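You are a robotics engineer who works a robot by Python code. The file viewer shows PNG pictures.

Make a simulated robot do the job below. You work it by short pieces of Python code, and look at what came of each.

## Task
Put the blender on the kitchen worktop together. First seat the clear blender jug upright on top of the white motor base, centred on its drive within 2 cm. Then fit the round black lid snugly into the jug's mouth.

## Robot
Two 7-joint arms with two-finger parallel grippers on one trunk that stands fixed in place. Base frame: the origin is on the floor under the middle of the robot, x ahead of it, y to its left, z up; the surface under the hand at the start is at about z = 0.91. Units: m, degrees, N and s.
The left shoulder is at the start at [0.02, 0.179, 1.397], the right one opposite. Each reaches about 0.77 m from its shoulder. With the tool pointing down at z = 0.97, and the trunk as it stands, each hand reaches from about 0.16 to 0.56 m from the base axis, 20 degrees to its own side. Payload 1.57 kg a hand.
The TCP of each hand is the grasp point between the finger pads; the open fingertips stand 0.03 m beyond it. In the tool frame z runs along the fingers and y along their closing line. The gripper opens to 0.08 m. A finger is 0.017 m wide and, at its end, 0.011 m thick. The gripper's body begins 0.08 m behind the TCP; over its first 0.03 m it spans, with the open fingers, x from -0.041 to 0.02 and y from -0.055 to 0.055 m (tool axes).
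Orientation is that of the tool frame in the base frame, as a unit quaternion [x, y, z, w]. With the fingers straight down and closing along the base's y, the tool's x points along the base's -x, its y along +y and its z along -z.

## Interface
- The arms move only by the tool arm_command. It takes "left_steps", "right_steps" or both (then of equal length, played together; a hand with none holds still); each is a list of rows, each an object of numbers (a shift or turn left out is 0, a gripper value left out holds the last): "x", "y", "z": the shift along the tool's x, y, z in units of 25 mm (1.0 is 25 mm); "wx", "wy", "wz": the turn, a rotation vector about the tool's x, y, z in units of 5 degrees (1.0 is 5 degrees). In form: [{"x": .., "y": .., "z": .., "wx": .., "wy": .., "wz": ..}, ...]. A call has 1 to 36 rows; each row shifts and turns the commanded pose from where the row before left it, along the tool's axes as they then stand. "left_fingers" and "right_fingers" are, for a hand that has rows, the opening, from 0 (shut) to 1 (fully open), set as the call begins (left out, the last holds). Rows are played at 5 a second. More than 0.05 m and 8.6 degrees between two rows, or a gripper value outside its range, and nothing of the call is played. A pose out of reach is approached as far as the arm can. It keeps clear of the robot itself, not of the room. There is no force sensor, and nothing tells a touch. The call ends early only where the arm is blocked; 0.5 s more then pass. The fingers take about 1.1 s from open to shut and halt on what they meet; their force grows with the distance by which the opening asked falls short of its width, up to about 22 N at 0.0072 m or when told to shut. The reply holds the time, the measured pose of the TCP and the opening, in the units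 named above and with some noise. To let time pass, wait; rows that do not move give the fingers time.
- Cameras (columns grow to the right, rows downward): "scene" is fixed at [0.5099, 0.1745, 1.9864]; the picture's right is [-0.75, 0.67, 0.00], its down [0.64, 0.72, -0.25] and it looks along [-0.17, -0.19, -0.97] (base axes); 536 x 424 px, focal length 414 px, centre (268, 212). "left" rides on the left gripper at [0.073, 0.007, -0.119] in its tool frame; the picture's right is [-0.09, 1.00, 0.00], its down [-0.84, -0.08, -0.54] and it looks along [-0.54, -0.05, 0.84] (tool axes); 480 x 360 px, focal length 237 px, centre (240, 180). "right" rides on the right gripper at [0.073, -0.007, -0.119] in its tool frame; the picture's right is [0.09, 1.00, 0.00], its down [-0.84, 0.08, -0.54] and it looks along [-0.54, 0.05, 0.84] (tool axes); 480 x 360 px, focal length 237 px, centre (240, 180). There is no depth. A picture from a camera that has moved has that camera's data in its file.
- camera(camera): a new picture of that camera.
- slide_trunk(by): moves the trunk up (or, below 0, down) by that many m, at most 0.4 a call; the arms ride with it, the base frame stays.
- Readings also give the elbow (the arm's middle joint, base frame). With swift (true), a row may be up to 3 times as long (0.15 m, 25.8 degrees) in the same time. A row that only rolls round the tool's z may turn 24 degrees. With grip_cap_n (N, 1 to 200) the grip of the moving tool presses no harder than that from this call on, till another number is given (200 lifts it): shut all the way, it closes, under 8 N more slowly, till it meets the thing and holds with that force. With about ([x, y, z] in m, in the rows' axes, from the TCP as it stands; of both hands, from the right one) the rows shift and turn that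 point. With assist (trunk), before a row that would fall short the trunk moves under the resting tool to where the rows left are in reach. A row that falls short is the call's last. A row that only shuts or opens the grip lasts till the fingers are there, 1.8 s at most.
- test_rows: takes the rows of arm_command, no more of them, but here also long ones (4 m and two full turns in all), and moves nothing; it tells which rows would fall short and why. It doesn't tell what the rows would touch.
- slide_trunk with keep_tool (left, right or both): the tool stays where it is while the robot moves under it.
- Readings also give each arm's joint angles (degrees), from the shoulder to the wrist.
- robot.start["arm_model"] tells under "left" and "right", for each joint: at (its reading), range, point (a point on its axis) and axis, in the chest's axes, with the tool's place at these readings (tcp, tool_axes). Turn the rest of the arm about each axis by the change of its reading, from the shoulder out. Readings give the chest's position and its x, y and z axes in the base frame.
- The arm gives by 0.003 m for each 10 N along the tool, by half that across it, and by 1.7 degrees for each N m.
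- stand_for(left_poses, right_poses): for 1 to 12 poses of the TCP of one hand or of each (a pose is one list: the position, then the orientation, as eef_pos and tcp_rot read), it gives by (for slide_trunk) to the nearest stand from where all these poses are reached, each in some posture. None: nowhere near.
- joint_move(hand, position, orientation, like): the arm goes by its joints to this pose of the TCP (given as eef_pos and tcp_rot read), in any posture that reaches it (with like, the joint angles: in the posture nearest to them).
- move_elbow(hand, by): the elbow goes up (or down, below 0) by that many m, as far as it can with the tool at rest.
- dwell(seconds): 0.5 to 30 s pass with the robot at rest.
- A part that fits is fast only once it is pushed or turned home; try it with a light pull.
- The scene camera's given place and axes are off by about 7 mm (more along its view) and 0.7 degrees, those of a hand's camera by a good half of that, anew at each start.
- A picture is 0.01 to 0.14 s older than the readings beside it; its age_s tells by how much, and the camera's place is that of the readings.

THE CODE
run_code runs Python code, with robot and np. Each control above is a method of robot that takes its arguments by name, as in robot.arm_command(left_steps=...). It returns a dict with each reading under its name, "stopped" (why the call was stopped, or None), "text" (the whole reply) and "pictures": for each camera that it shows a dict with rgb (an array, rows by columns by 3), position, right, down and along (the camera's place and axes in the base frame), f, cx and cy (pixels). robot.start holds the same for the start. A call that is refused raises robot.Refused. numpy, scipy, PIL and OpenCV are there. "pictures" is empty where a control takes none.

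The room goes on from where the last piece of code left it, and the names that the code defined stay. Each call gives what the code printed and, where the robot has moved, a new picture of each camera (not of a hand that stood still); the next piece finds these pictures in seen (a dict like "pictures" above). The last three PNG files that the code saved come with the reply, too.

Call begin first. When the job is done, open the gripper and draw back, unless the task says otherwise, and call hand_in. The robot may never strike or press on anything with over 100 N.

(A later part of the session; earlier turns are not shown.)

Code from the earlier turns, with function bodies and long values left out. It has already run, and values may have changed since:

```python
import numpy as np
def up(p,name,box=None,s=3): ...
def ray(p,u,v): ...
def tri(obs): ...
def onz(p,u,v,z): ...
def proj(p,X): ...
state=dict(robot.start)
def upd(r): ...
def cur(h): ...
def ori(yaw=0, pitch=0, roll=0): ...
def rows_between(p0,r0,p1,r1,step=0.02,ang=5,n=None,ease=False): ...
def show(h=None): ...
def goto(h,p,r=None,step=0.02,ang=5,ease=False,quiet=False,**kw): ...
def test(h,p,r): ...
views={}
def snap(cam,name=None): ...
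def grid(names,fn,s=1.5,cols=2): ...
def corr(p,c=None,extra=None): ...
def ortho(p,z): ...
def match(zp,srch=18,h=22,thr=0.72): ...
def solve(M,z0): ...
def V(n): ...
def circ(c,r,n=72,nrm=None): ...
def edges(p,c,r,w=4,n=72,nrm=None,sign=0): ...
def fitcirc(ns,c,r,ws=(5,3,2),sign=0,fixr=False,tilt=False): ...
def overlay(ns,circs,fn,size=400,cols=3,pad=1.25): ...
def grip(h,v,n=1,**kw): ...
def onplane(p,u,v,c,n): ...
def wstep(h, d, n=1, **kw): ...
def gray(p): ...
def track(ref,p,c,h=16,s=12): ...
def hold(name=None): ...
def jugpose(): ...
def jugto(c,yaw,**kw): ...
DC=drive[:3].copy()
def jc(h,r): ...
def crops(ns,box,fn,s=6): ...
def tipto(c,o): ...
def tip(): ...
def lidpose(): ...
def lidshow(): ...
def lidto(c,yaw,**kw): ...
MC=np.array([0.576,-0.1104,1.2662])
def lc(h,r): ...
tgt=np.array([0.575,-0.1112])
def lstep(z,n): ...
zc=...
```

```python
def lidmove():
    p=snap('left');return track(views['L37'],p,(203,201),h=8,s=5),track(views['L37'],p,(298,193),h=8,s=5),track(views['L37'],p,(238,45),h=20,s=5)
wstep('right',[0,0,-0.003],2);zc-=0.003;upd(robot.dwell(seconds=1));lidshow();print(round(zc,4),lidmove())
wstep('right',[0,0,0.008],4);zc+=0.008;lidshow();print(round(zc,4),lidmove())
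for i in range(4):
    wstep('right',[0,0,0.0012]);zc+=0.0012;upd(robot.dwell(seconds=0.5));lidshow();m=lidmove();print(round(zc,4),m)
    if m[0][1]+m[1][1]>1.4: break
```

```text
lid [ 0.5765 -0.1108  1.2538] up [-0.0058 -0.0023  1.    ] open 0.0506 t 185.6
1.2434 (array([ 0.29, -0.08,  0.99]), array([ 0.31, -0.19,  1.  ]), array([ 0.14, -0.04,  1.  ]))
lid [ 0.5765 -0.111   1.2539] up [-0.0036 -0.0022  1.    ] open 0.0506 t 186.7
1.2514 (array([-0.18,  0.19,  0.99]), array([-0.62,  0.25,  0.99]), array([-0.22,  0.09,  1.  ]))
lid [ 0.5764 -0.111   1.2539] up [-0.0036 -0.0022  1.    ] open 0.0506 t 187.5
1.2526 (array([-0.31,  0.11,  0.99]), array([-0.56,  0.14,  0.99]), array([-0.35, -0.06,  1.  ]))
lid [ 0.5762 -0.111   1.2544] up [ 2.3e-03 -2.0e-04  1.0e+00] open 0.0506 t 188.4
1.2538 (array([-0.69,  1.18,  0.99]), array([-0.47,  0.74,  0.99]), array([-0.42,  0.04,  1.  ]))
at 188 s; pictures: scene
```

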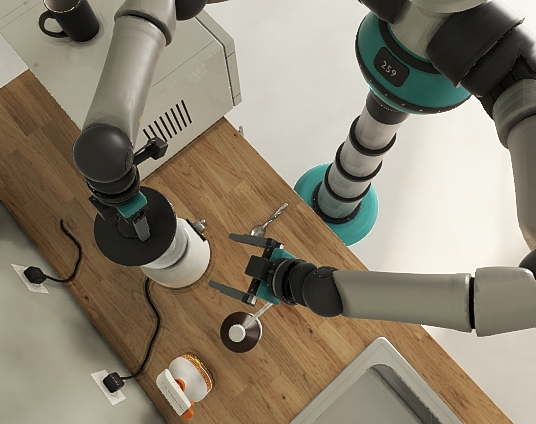

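```python
wstep('right',[0,0,0.002]);zc+=0.002;upd(robot.dwell(seconds=0.5));lidshow();print(round(zc,4),lidmove())
for i in range(5):
    wstep('right',[0,0,-0.0025],2);zc-=0.0025;lidshow();print(round(zc,4),lidmove())
upd(robot.dwell(seconds=1));snap('left','L38')
wstep('right',[0,0,0.008],4);zc+=0.008;upd(robot.dwell(seconds=0.5));lidshow();print(round(zc,4),lidmove())
```

```text
lid [ 0.5754 -0.1106  1.2553] up [ 3.e-04 -3.e-04  1.e+00] open 0.0506 t 189.4
1.2558 (array([-0.68,  2.78,  0.98]), array([-0.45,  2.41,  0.98]), array([-0.44,  0.07,  1.  ]))
lid [ 0.5765 -0.1117  1.2537] up [2.0e-04 1.5e-03 1.0e+00] open 0.0506 t 190.3
1.2533 (array([-0.97,  1.13,  0.99]), array([-1.06,  0.75,  0.99]), array([-0.35,  0.1 ,  1.  ]))
lid [ 0.5762 -0.1111  1.2533] up [-3.7e-03 -4.0e-04  1.0e+00] open 0.0506 t 190.8
1.2508 (array([-0.88,  0.32,  0.98]), array([-1.25,  0.43,  0.99]), array([-0.33, -0.02,  1.  ]))
lid [ 0.5763 -0.1111  1.2526] up [-5.9e-03 -5.0e-04  1.0e+00] open 0.0506 t 191.4
1.2483 (array([-0.67,  0.28,  0.99]), array([-1.03,  0.27,  0.99]), array([-0.11,  0.04,  1.  ]))
lid [ 0.5763 -0.1111  1.2526] up [-5.9e-03 -5.0e-04  1.0e+00] open 0.0506 t 191.9
1.2458 (array([-0.56,  0.21,  0.99]), array([-0.82,  0.14,  1.  ]), array([0.04, 0.03, 1.  ]))
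lid [ 0.5763 -0.1111  1.2526] up [-5.9e-03 -5.0e-04  1.0e+00] open 0.0506 t 192.5
1.2433 (array([-0.34, -0.03,  0.99]), array([-0.61, -0.02,  1.  ]), array([ 0.09, -0.01,  1.  ]))
lid [ 0.5764 -0.1111  1.2526] up [-5.7e-03 -5.0e-04  1.0e+00] open 0.0506 t 195.0
1.2513 (array([-0.77,  0.13,  1.  ]), array([-1.  ,  0.13,  1.  ]), array([-0.42, -0.11,  1.  ]))
at 195 s; pictures: scene
```

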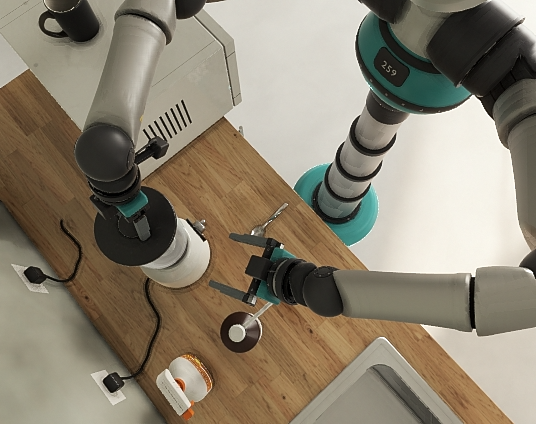

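```python
wstep('right',[0,0,0.001])
grip('right',0.85);print(lidmove())
wstep('right',[-0.003,0,0.015],4);wstep('right',[-0.02,0,0.05],5)
upd(robot.dwell(seconds=0.5));snap('right','R40');print(lidmove())
goto('right',[0.42,-0.12,1.36],ori(4,15),right_fingers=1.0);upd(robot.dwell(seconds=0.5));snap('right','R41')
goto('right',[0.40,-0.16,1.27],ori(12,40));upd(robot.dwell(seconds=0.5));snap('right','R42')
snap('left','L42');snap('scene','S42')
lf=fitcirc(['R40','R41','S42'],[0.576,-0.1104,1.2755],0.0724,ws=(4,3,2),sign=1,fixr=True,tilt=True)
overlay(['L42','R42','R41','S42'],[np.r_[MC[:2],1.2665,0.073],np.r_[MC[:2],1.276,0.072]],'a.png',size=650,cols=2,pad=1.2)
overlay(['L42','R42'],[np.r_[DC,0.051],np.r_[DC+[0,0,0.028],0.051]],'b.png',size=600,cols=2,pad=1.7)
```

```text
right opening 0.0673 None
(array([-1.86,  0.78,  0.99]), array([-2.96,  1.11,  1.  ]), array([-0.12,  0.38,  0.99]))
(array([-1.88,  0.67,  0.98]), array([-2.05,  0.76,  0.99]), array([-0.19,  0.16,  1.  ]))
right [ 0.4198 -0.1194  1.3594] z [ 0.263  0.016 -0.965] y [-0.072  0.997 -0.004] open 0.0796 J [112.0, 43.4, -97.6, 111.4, -86.2, 84.7, -116.4] elbow [0.2376, -0.3591, 1.5476]
chest [-0.0005, 0.0002, 1.4642] t 200.9
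right [ 0.3999 -0.1597  1.2716] z [ 0.63   0.134 -0.765] y [-0.208  0.978  0.   ] open 0.0796 J [98.5, 65.5, -108.1, 138.8, -134.2, 64.3, -106.6] elbow [0.1648, -0.4317, 1.4805]
chest [0.0003, -0.0, 1.4653] t 203.0
fit [ 0.5768 -0.1116  1.2748  0.0724] tilt [-0.2  0.3] med px 0.32 n 197
at 203 s; pictures: scene, right, a.png, b.png
```

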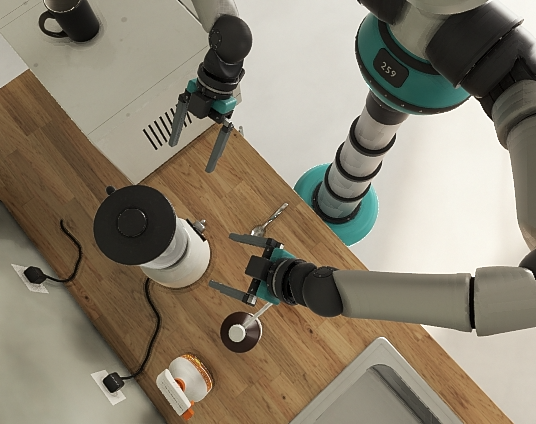

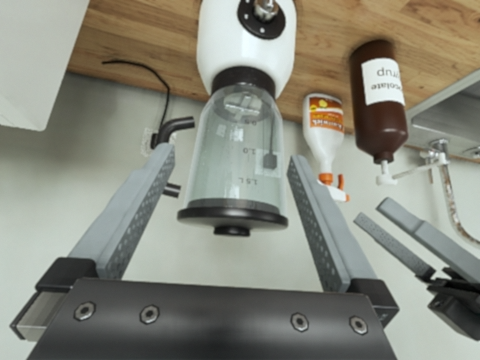

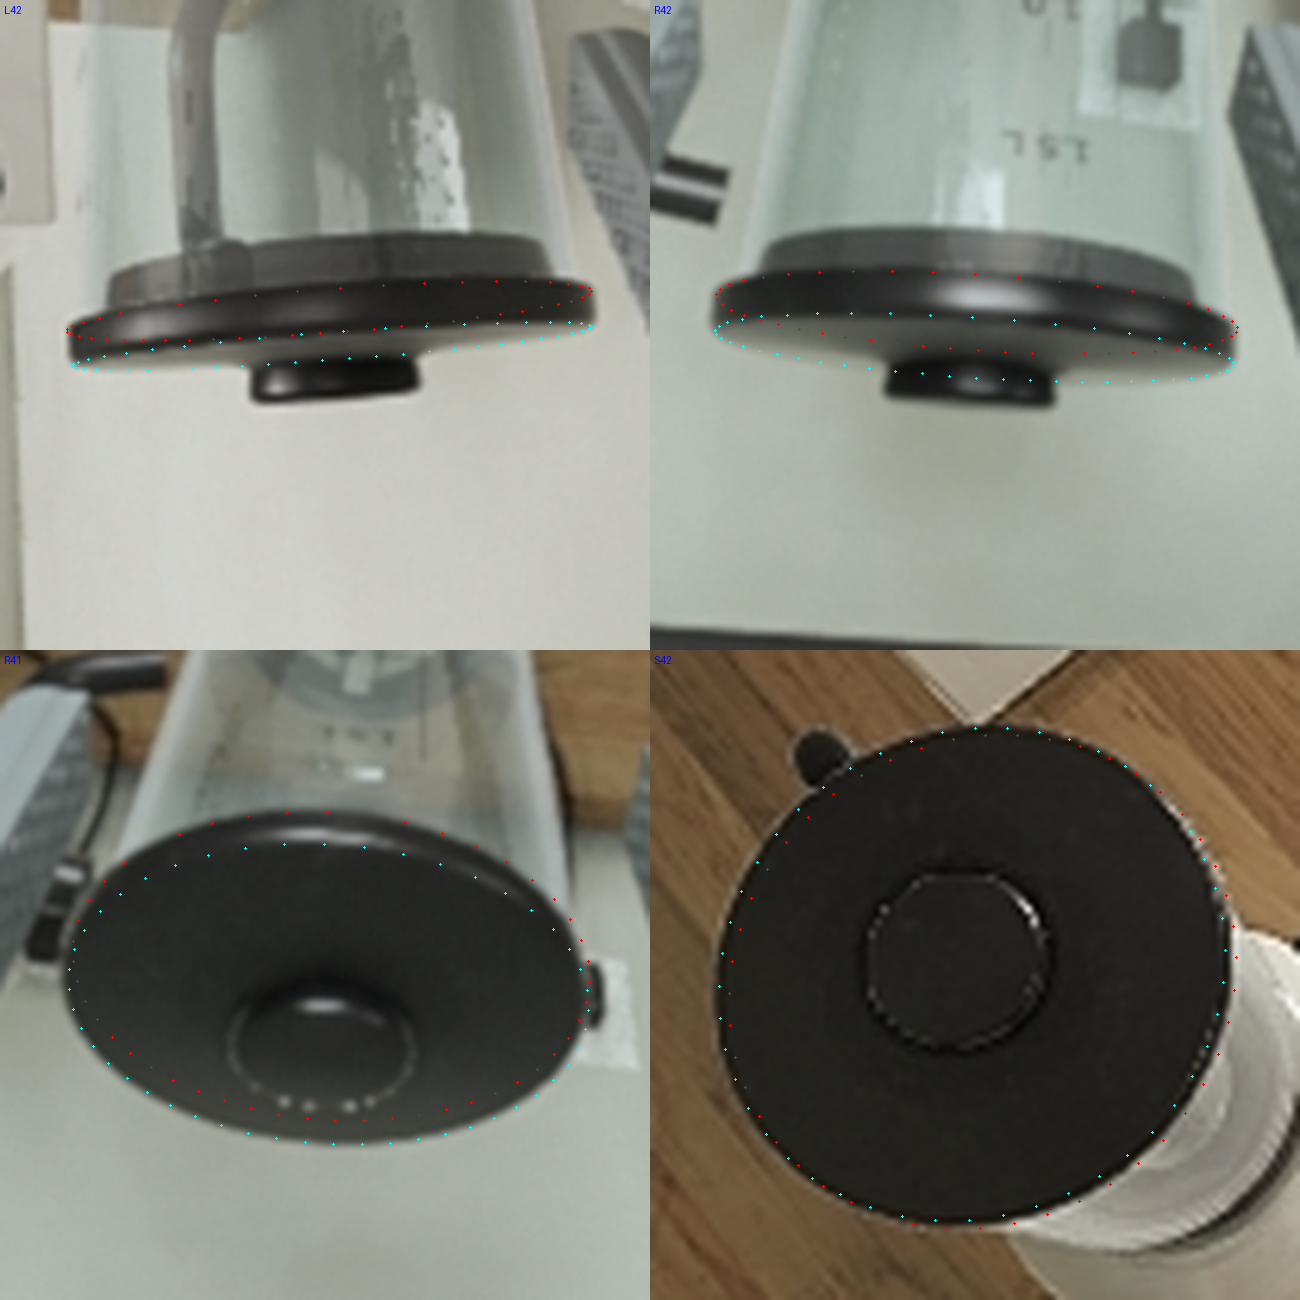

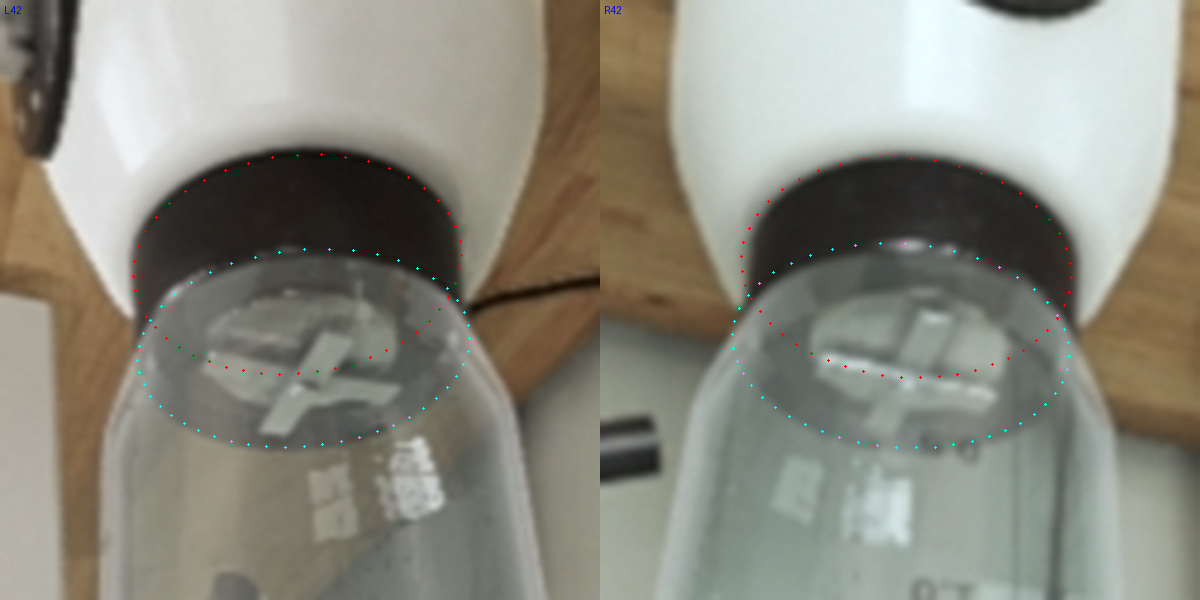

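```python
goto('left',[0.38,0.18,1.32],ori(-55,35),quiet=True)
goto('right',[0.37,-0.17,1.33],ori(12,30),quiet=True)
upd(robot.dwell(seconds=1));snap('left','L43');snap('right','R43');snap('scene','S43')
upd(robot.dwell(seconds=8));snap('left','L44');snap('right','R44');snap('scene','S44')
print('lid creep',track(views['S43'],views['S44'],(134,225),h=44,s=6))
for nm,c in [('spoon',(265,225)),('syrup',(241,331)),('spray',(186,384)),('mug',(72,24)),('dial',(203,228))]:
    print(nm,track(views['S0'],views['S44'],c,h=14,s=6))
show()
up(views['S44'],'a.png',s=2)
```

```text
lid creep [0.01 0.   1.  ]
spoon [0.02 0.   0.98]
syrup [-0.   -0.01  1.  ]
spray [ 0. -0.  1.]
mug [-0.06  0.06  1.  ]
dial [-0.02  0.03  0.99]
left [0.3784 0.1816 1.3206] z [ 0.324 -0.464 -0.824] y [0.82  0.572 0.   ] open 0.0803 J [-21.8, 126.0, 10.6, 125.3, 129.8, -27.5, -29.1] elbow [0.1101, 0.4131, 1.6193]
right [ 0.3695 -0.169   1.3299] z [ 0.489  0.1   -0.867] y [-0.207  0.978 -0.004] open 0.0796 J [110.2, 66.7, -101.0, 138.7, -105.6, 74.6, -117.1] elbow [0.1536, -0.4353, 1.5088]
chest [0.0007, -0.0002, 1.4673] t 215.9
at 216 s; pictures: scene, right, left, a.png
```

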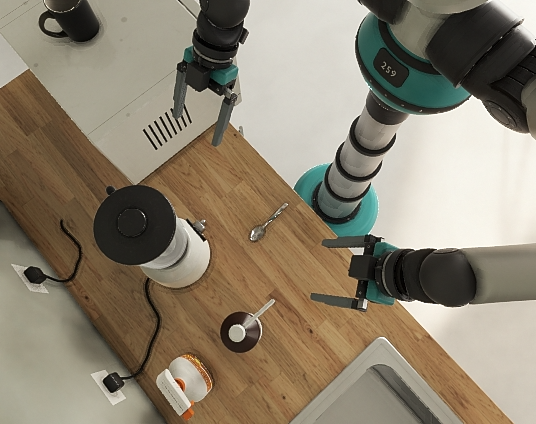

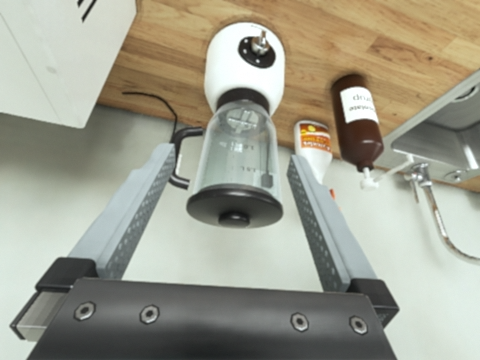

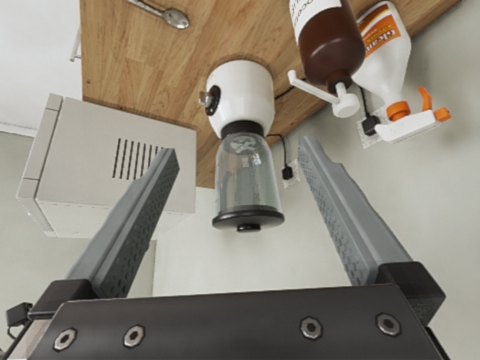

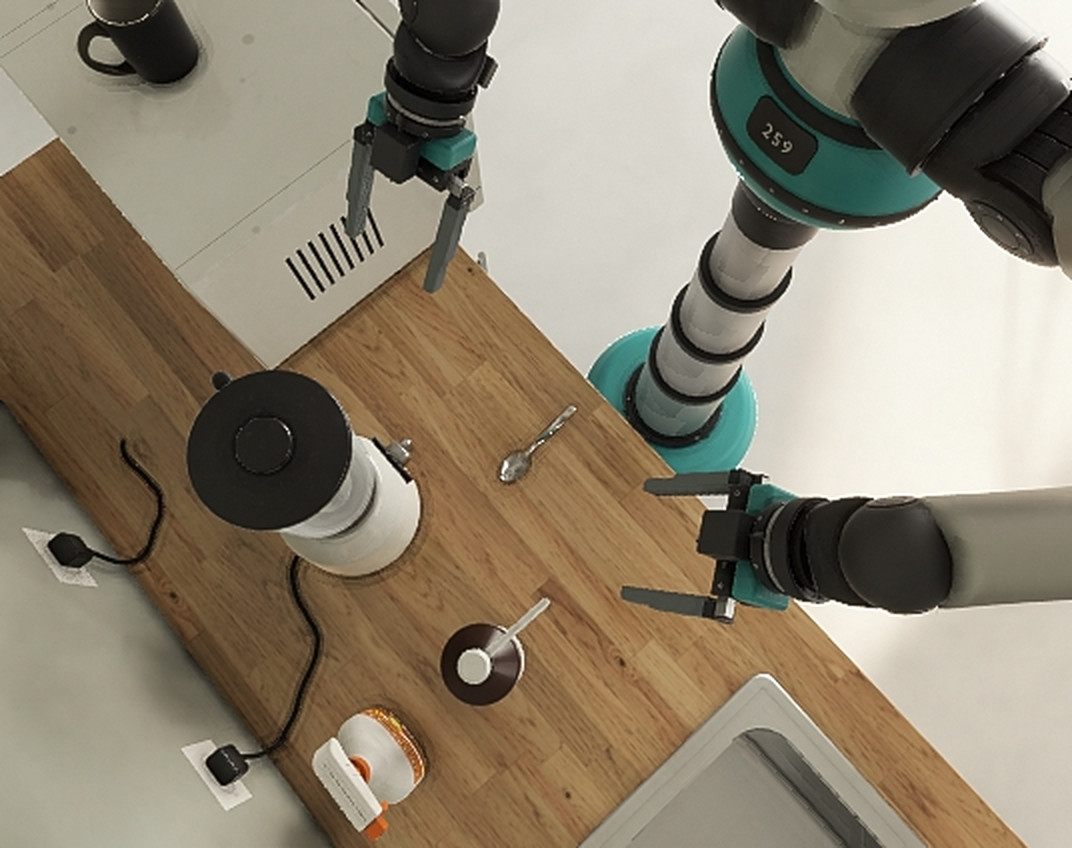

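Request:
hand_in()

```text
Handed in.
```

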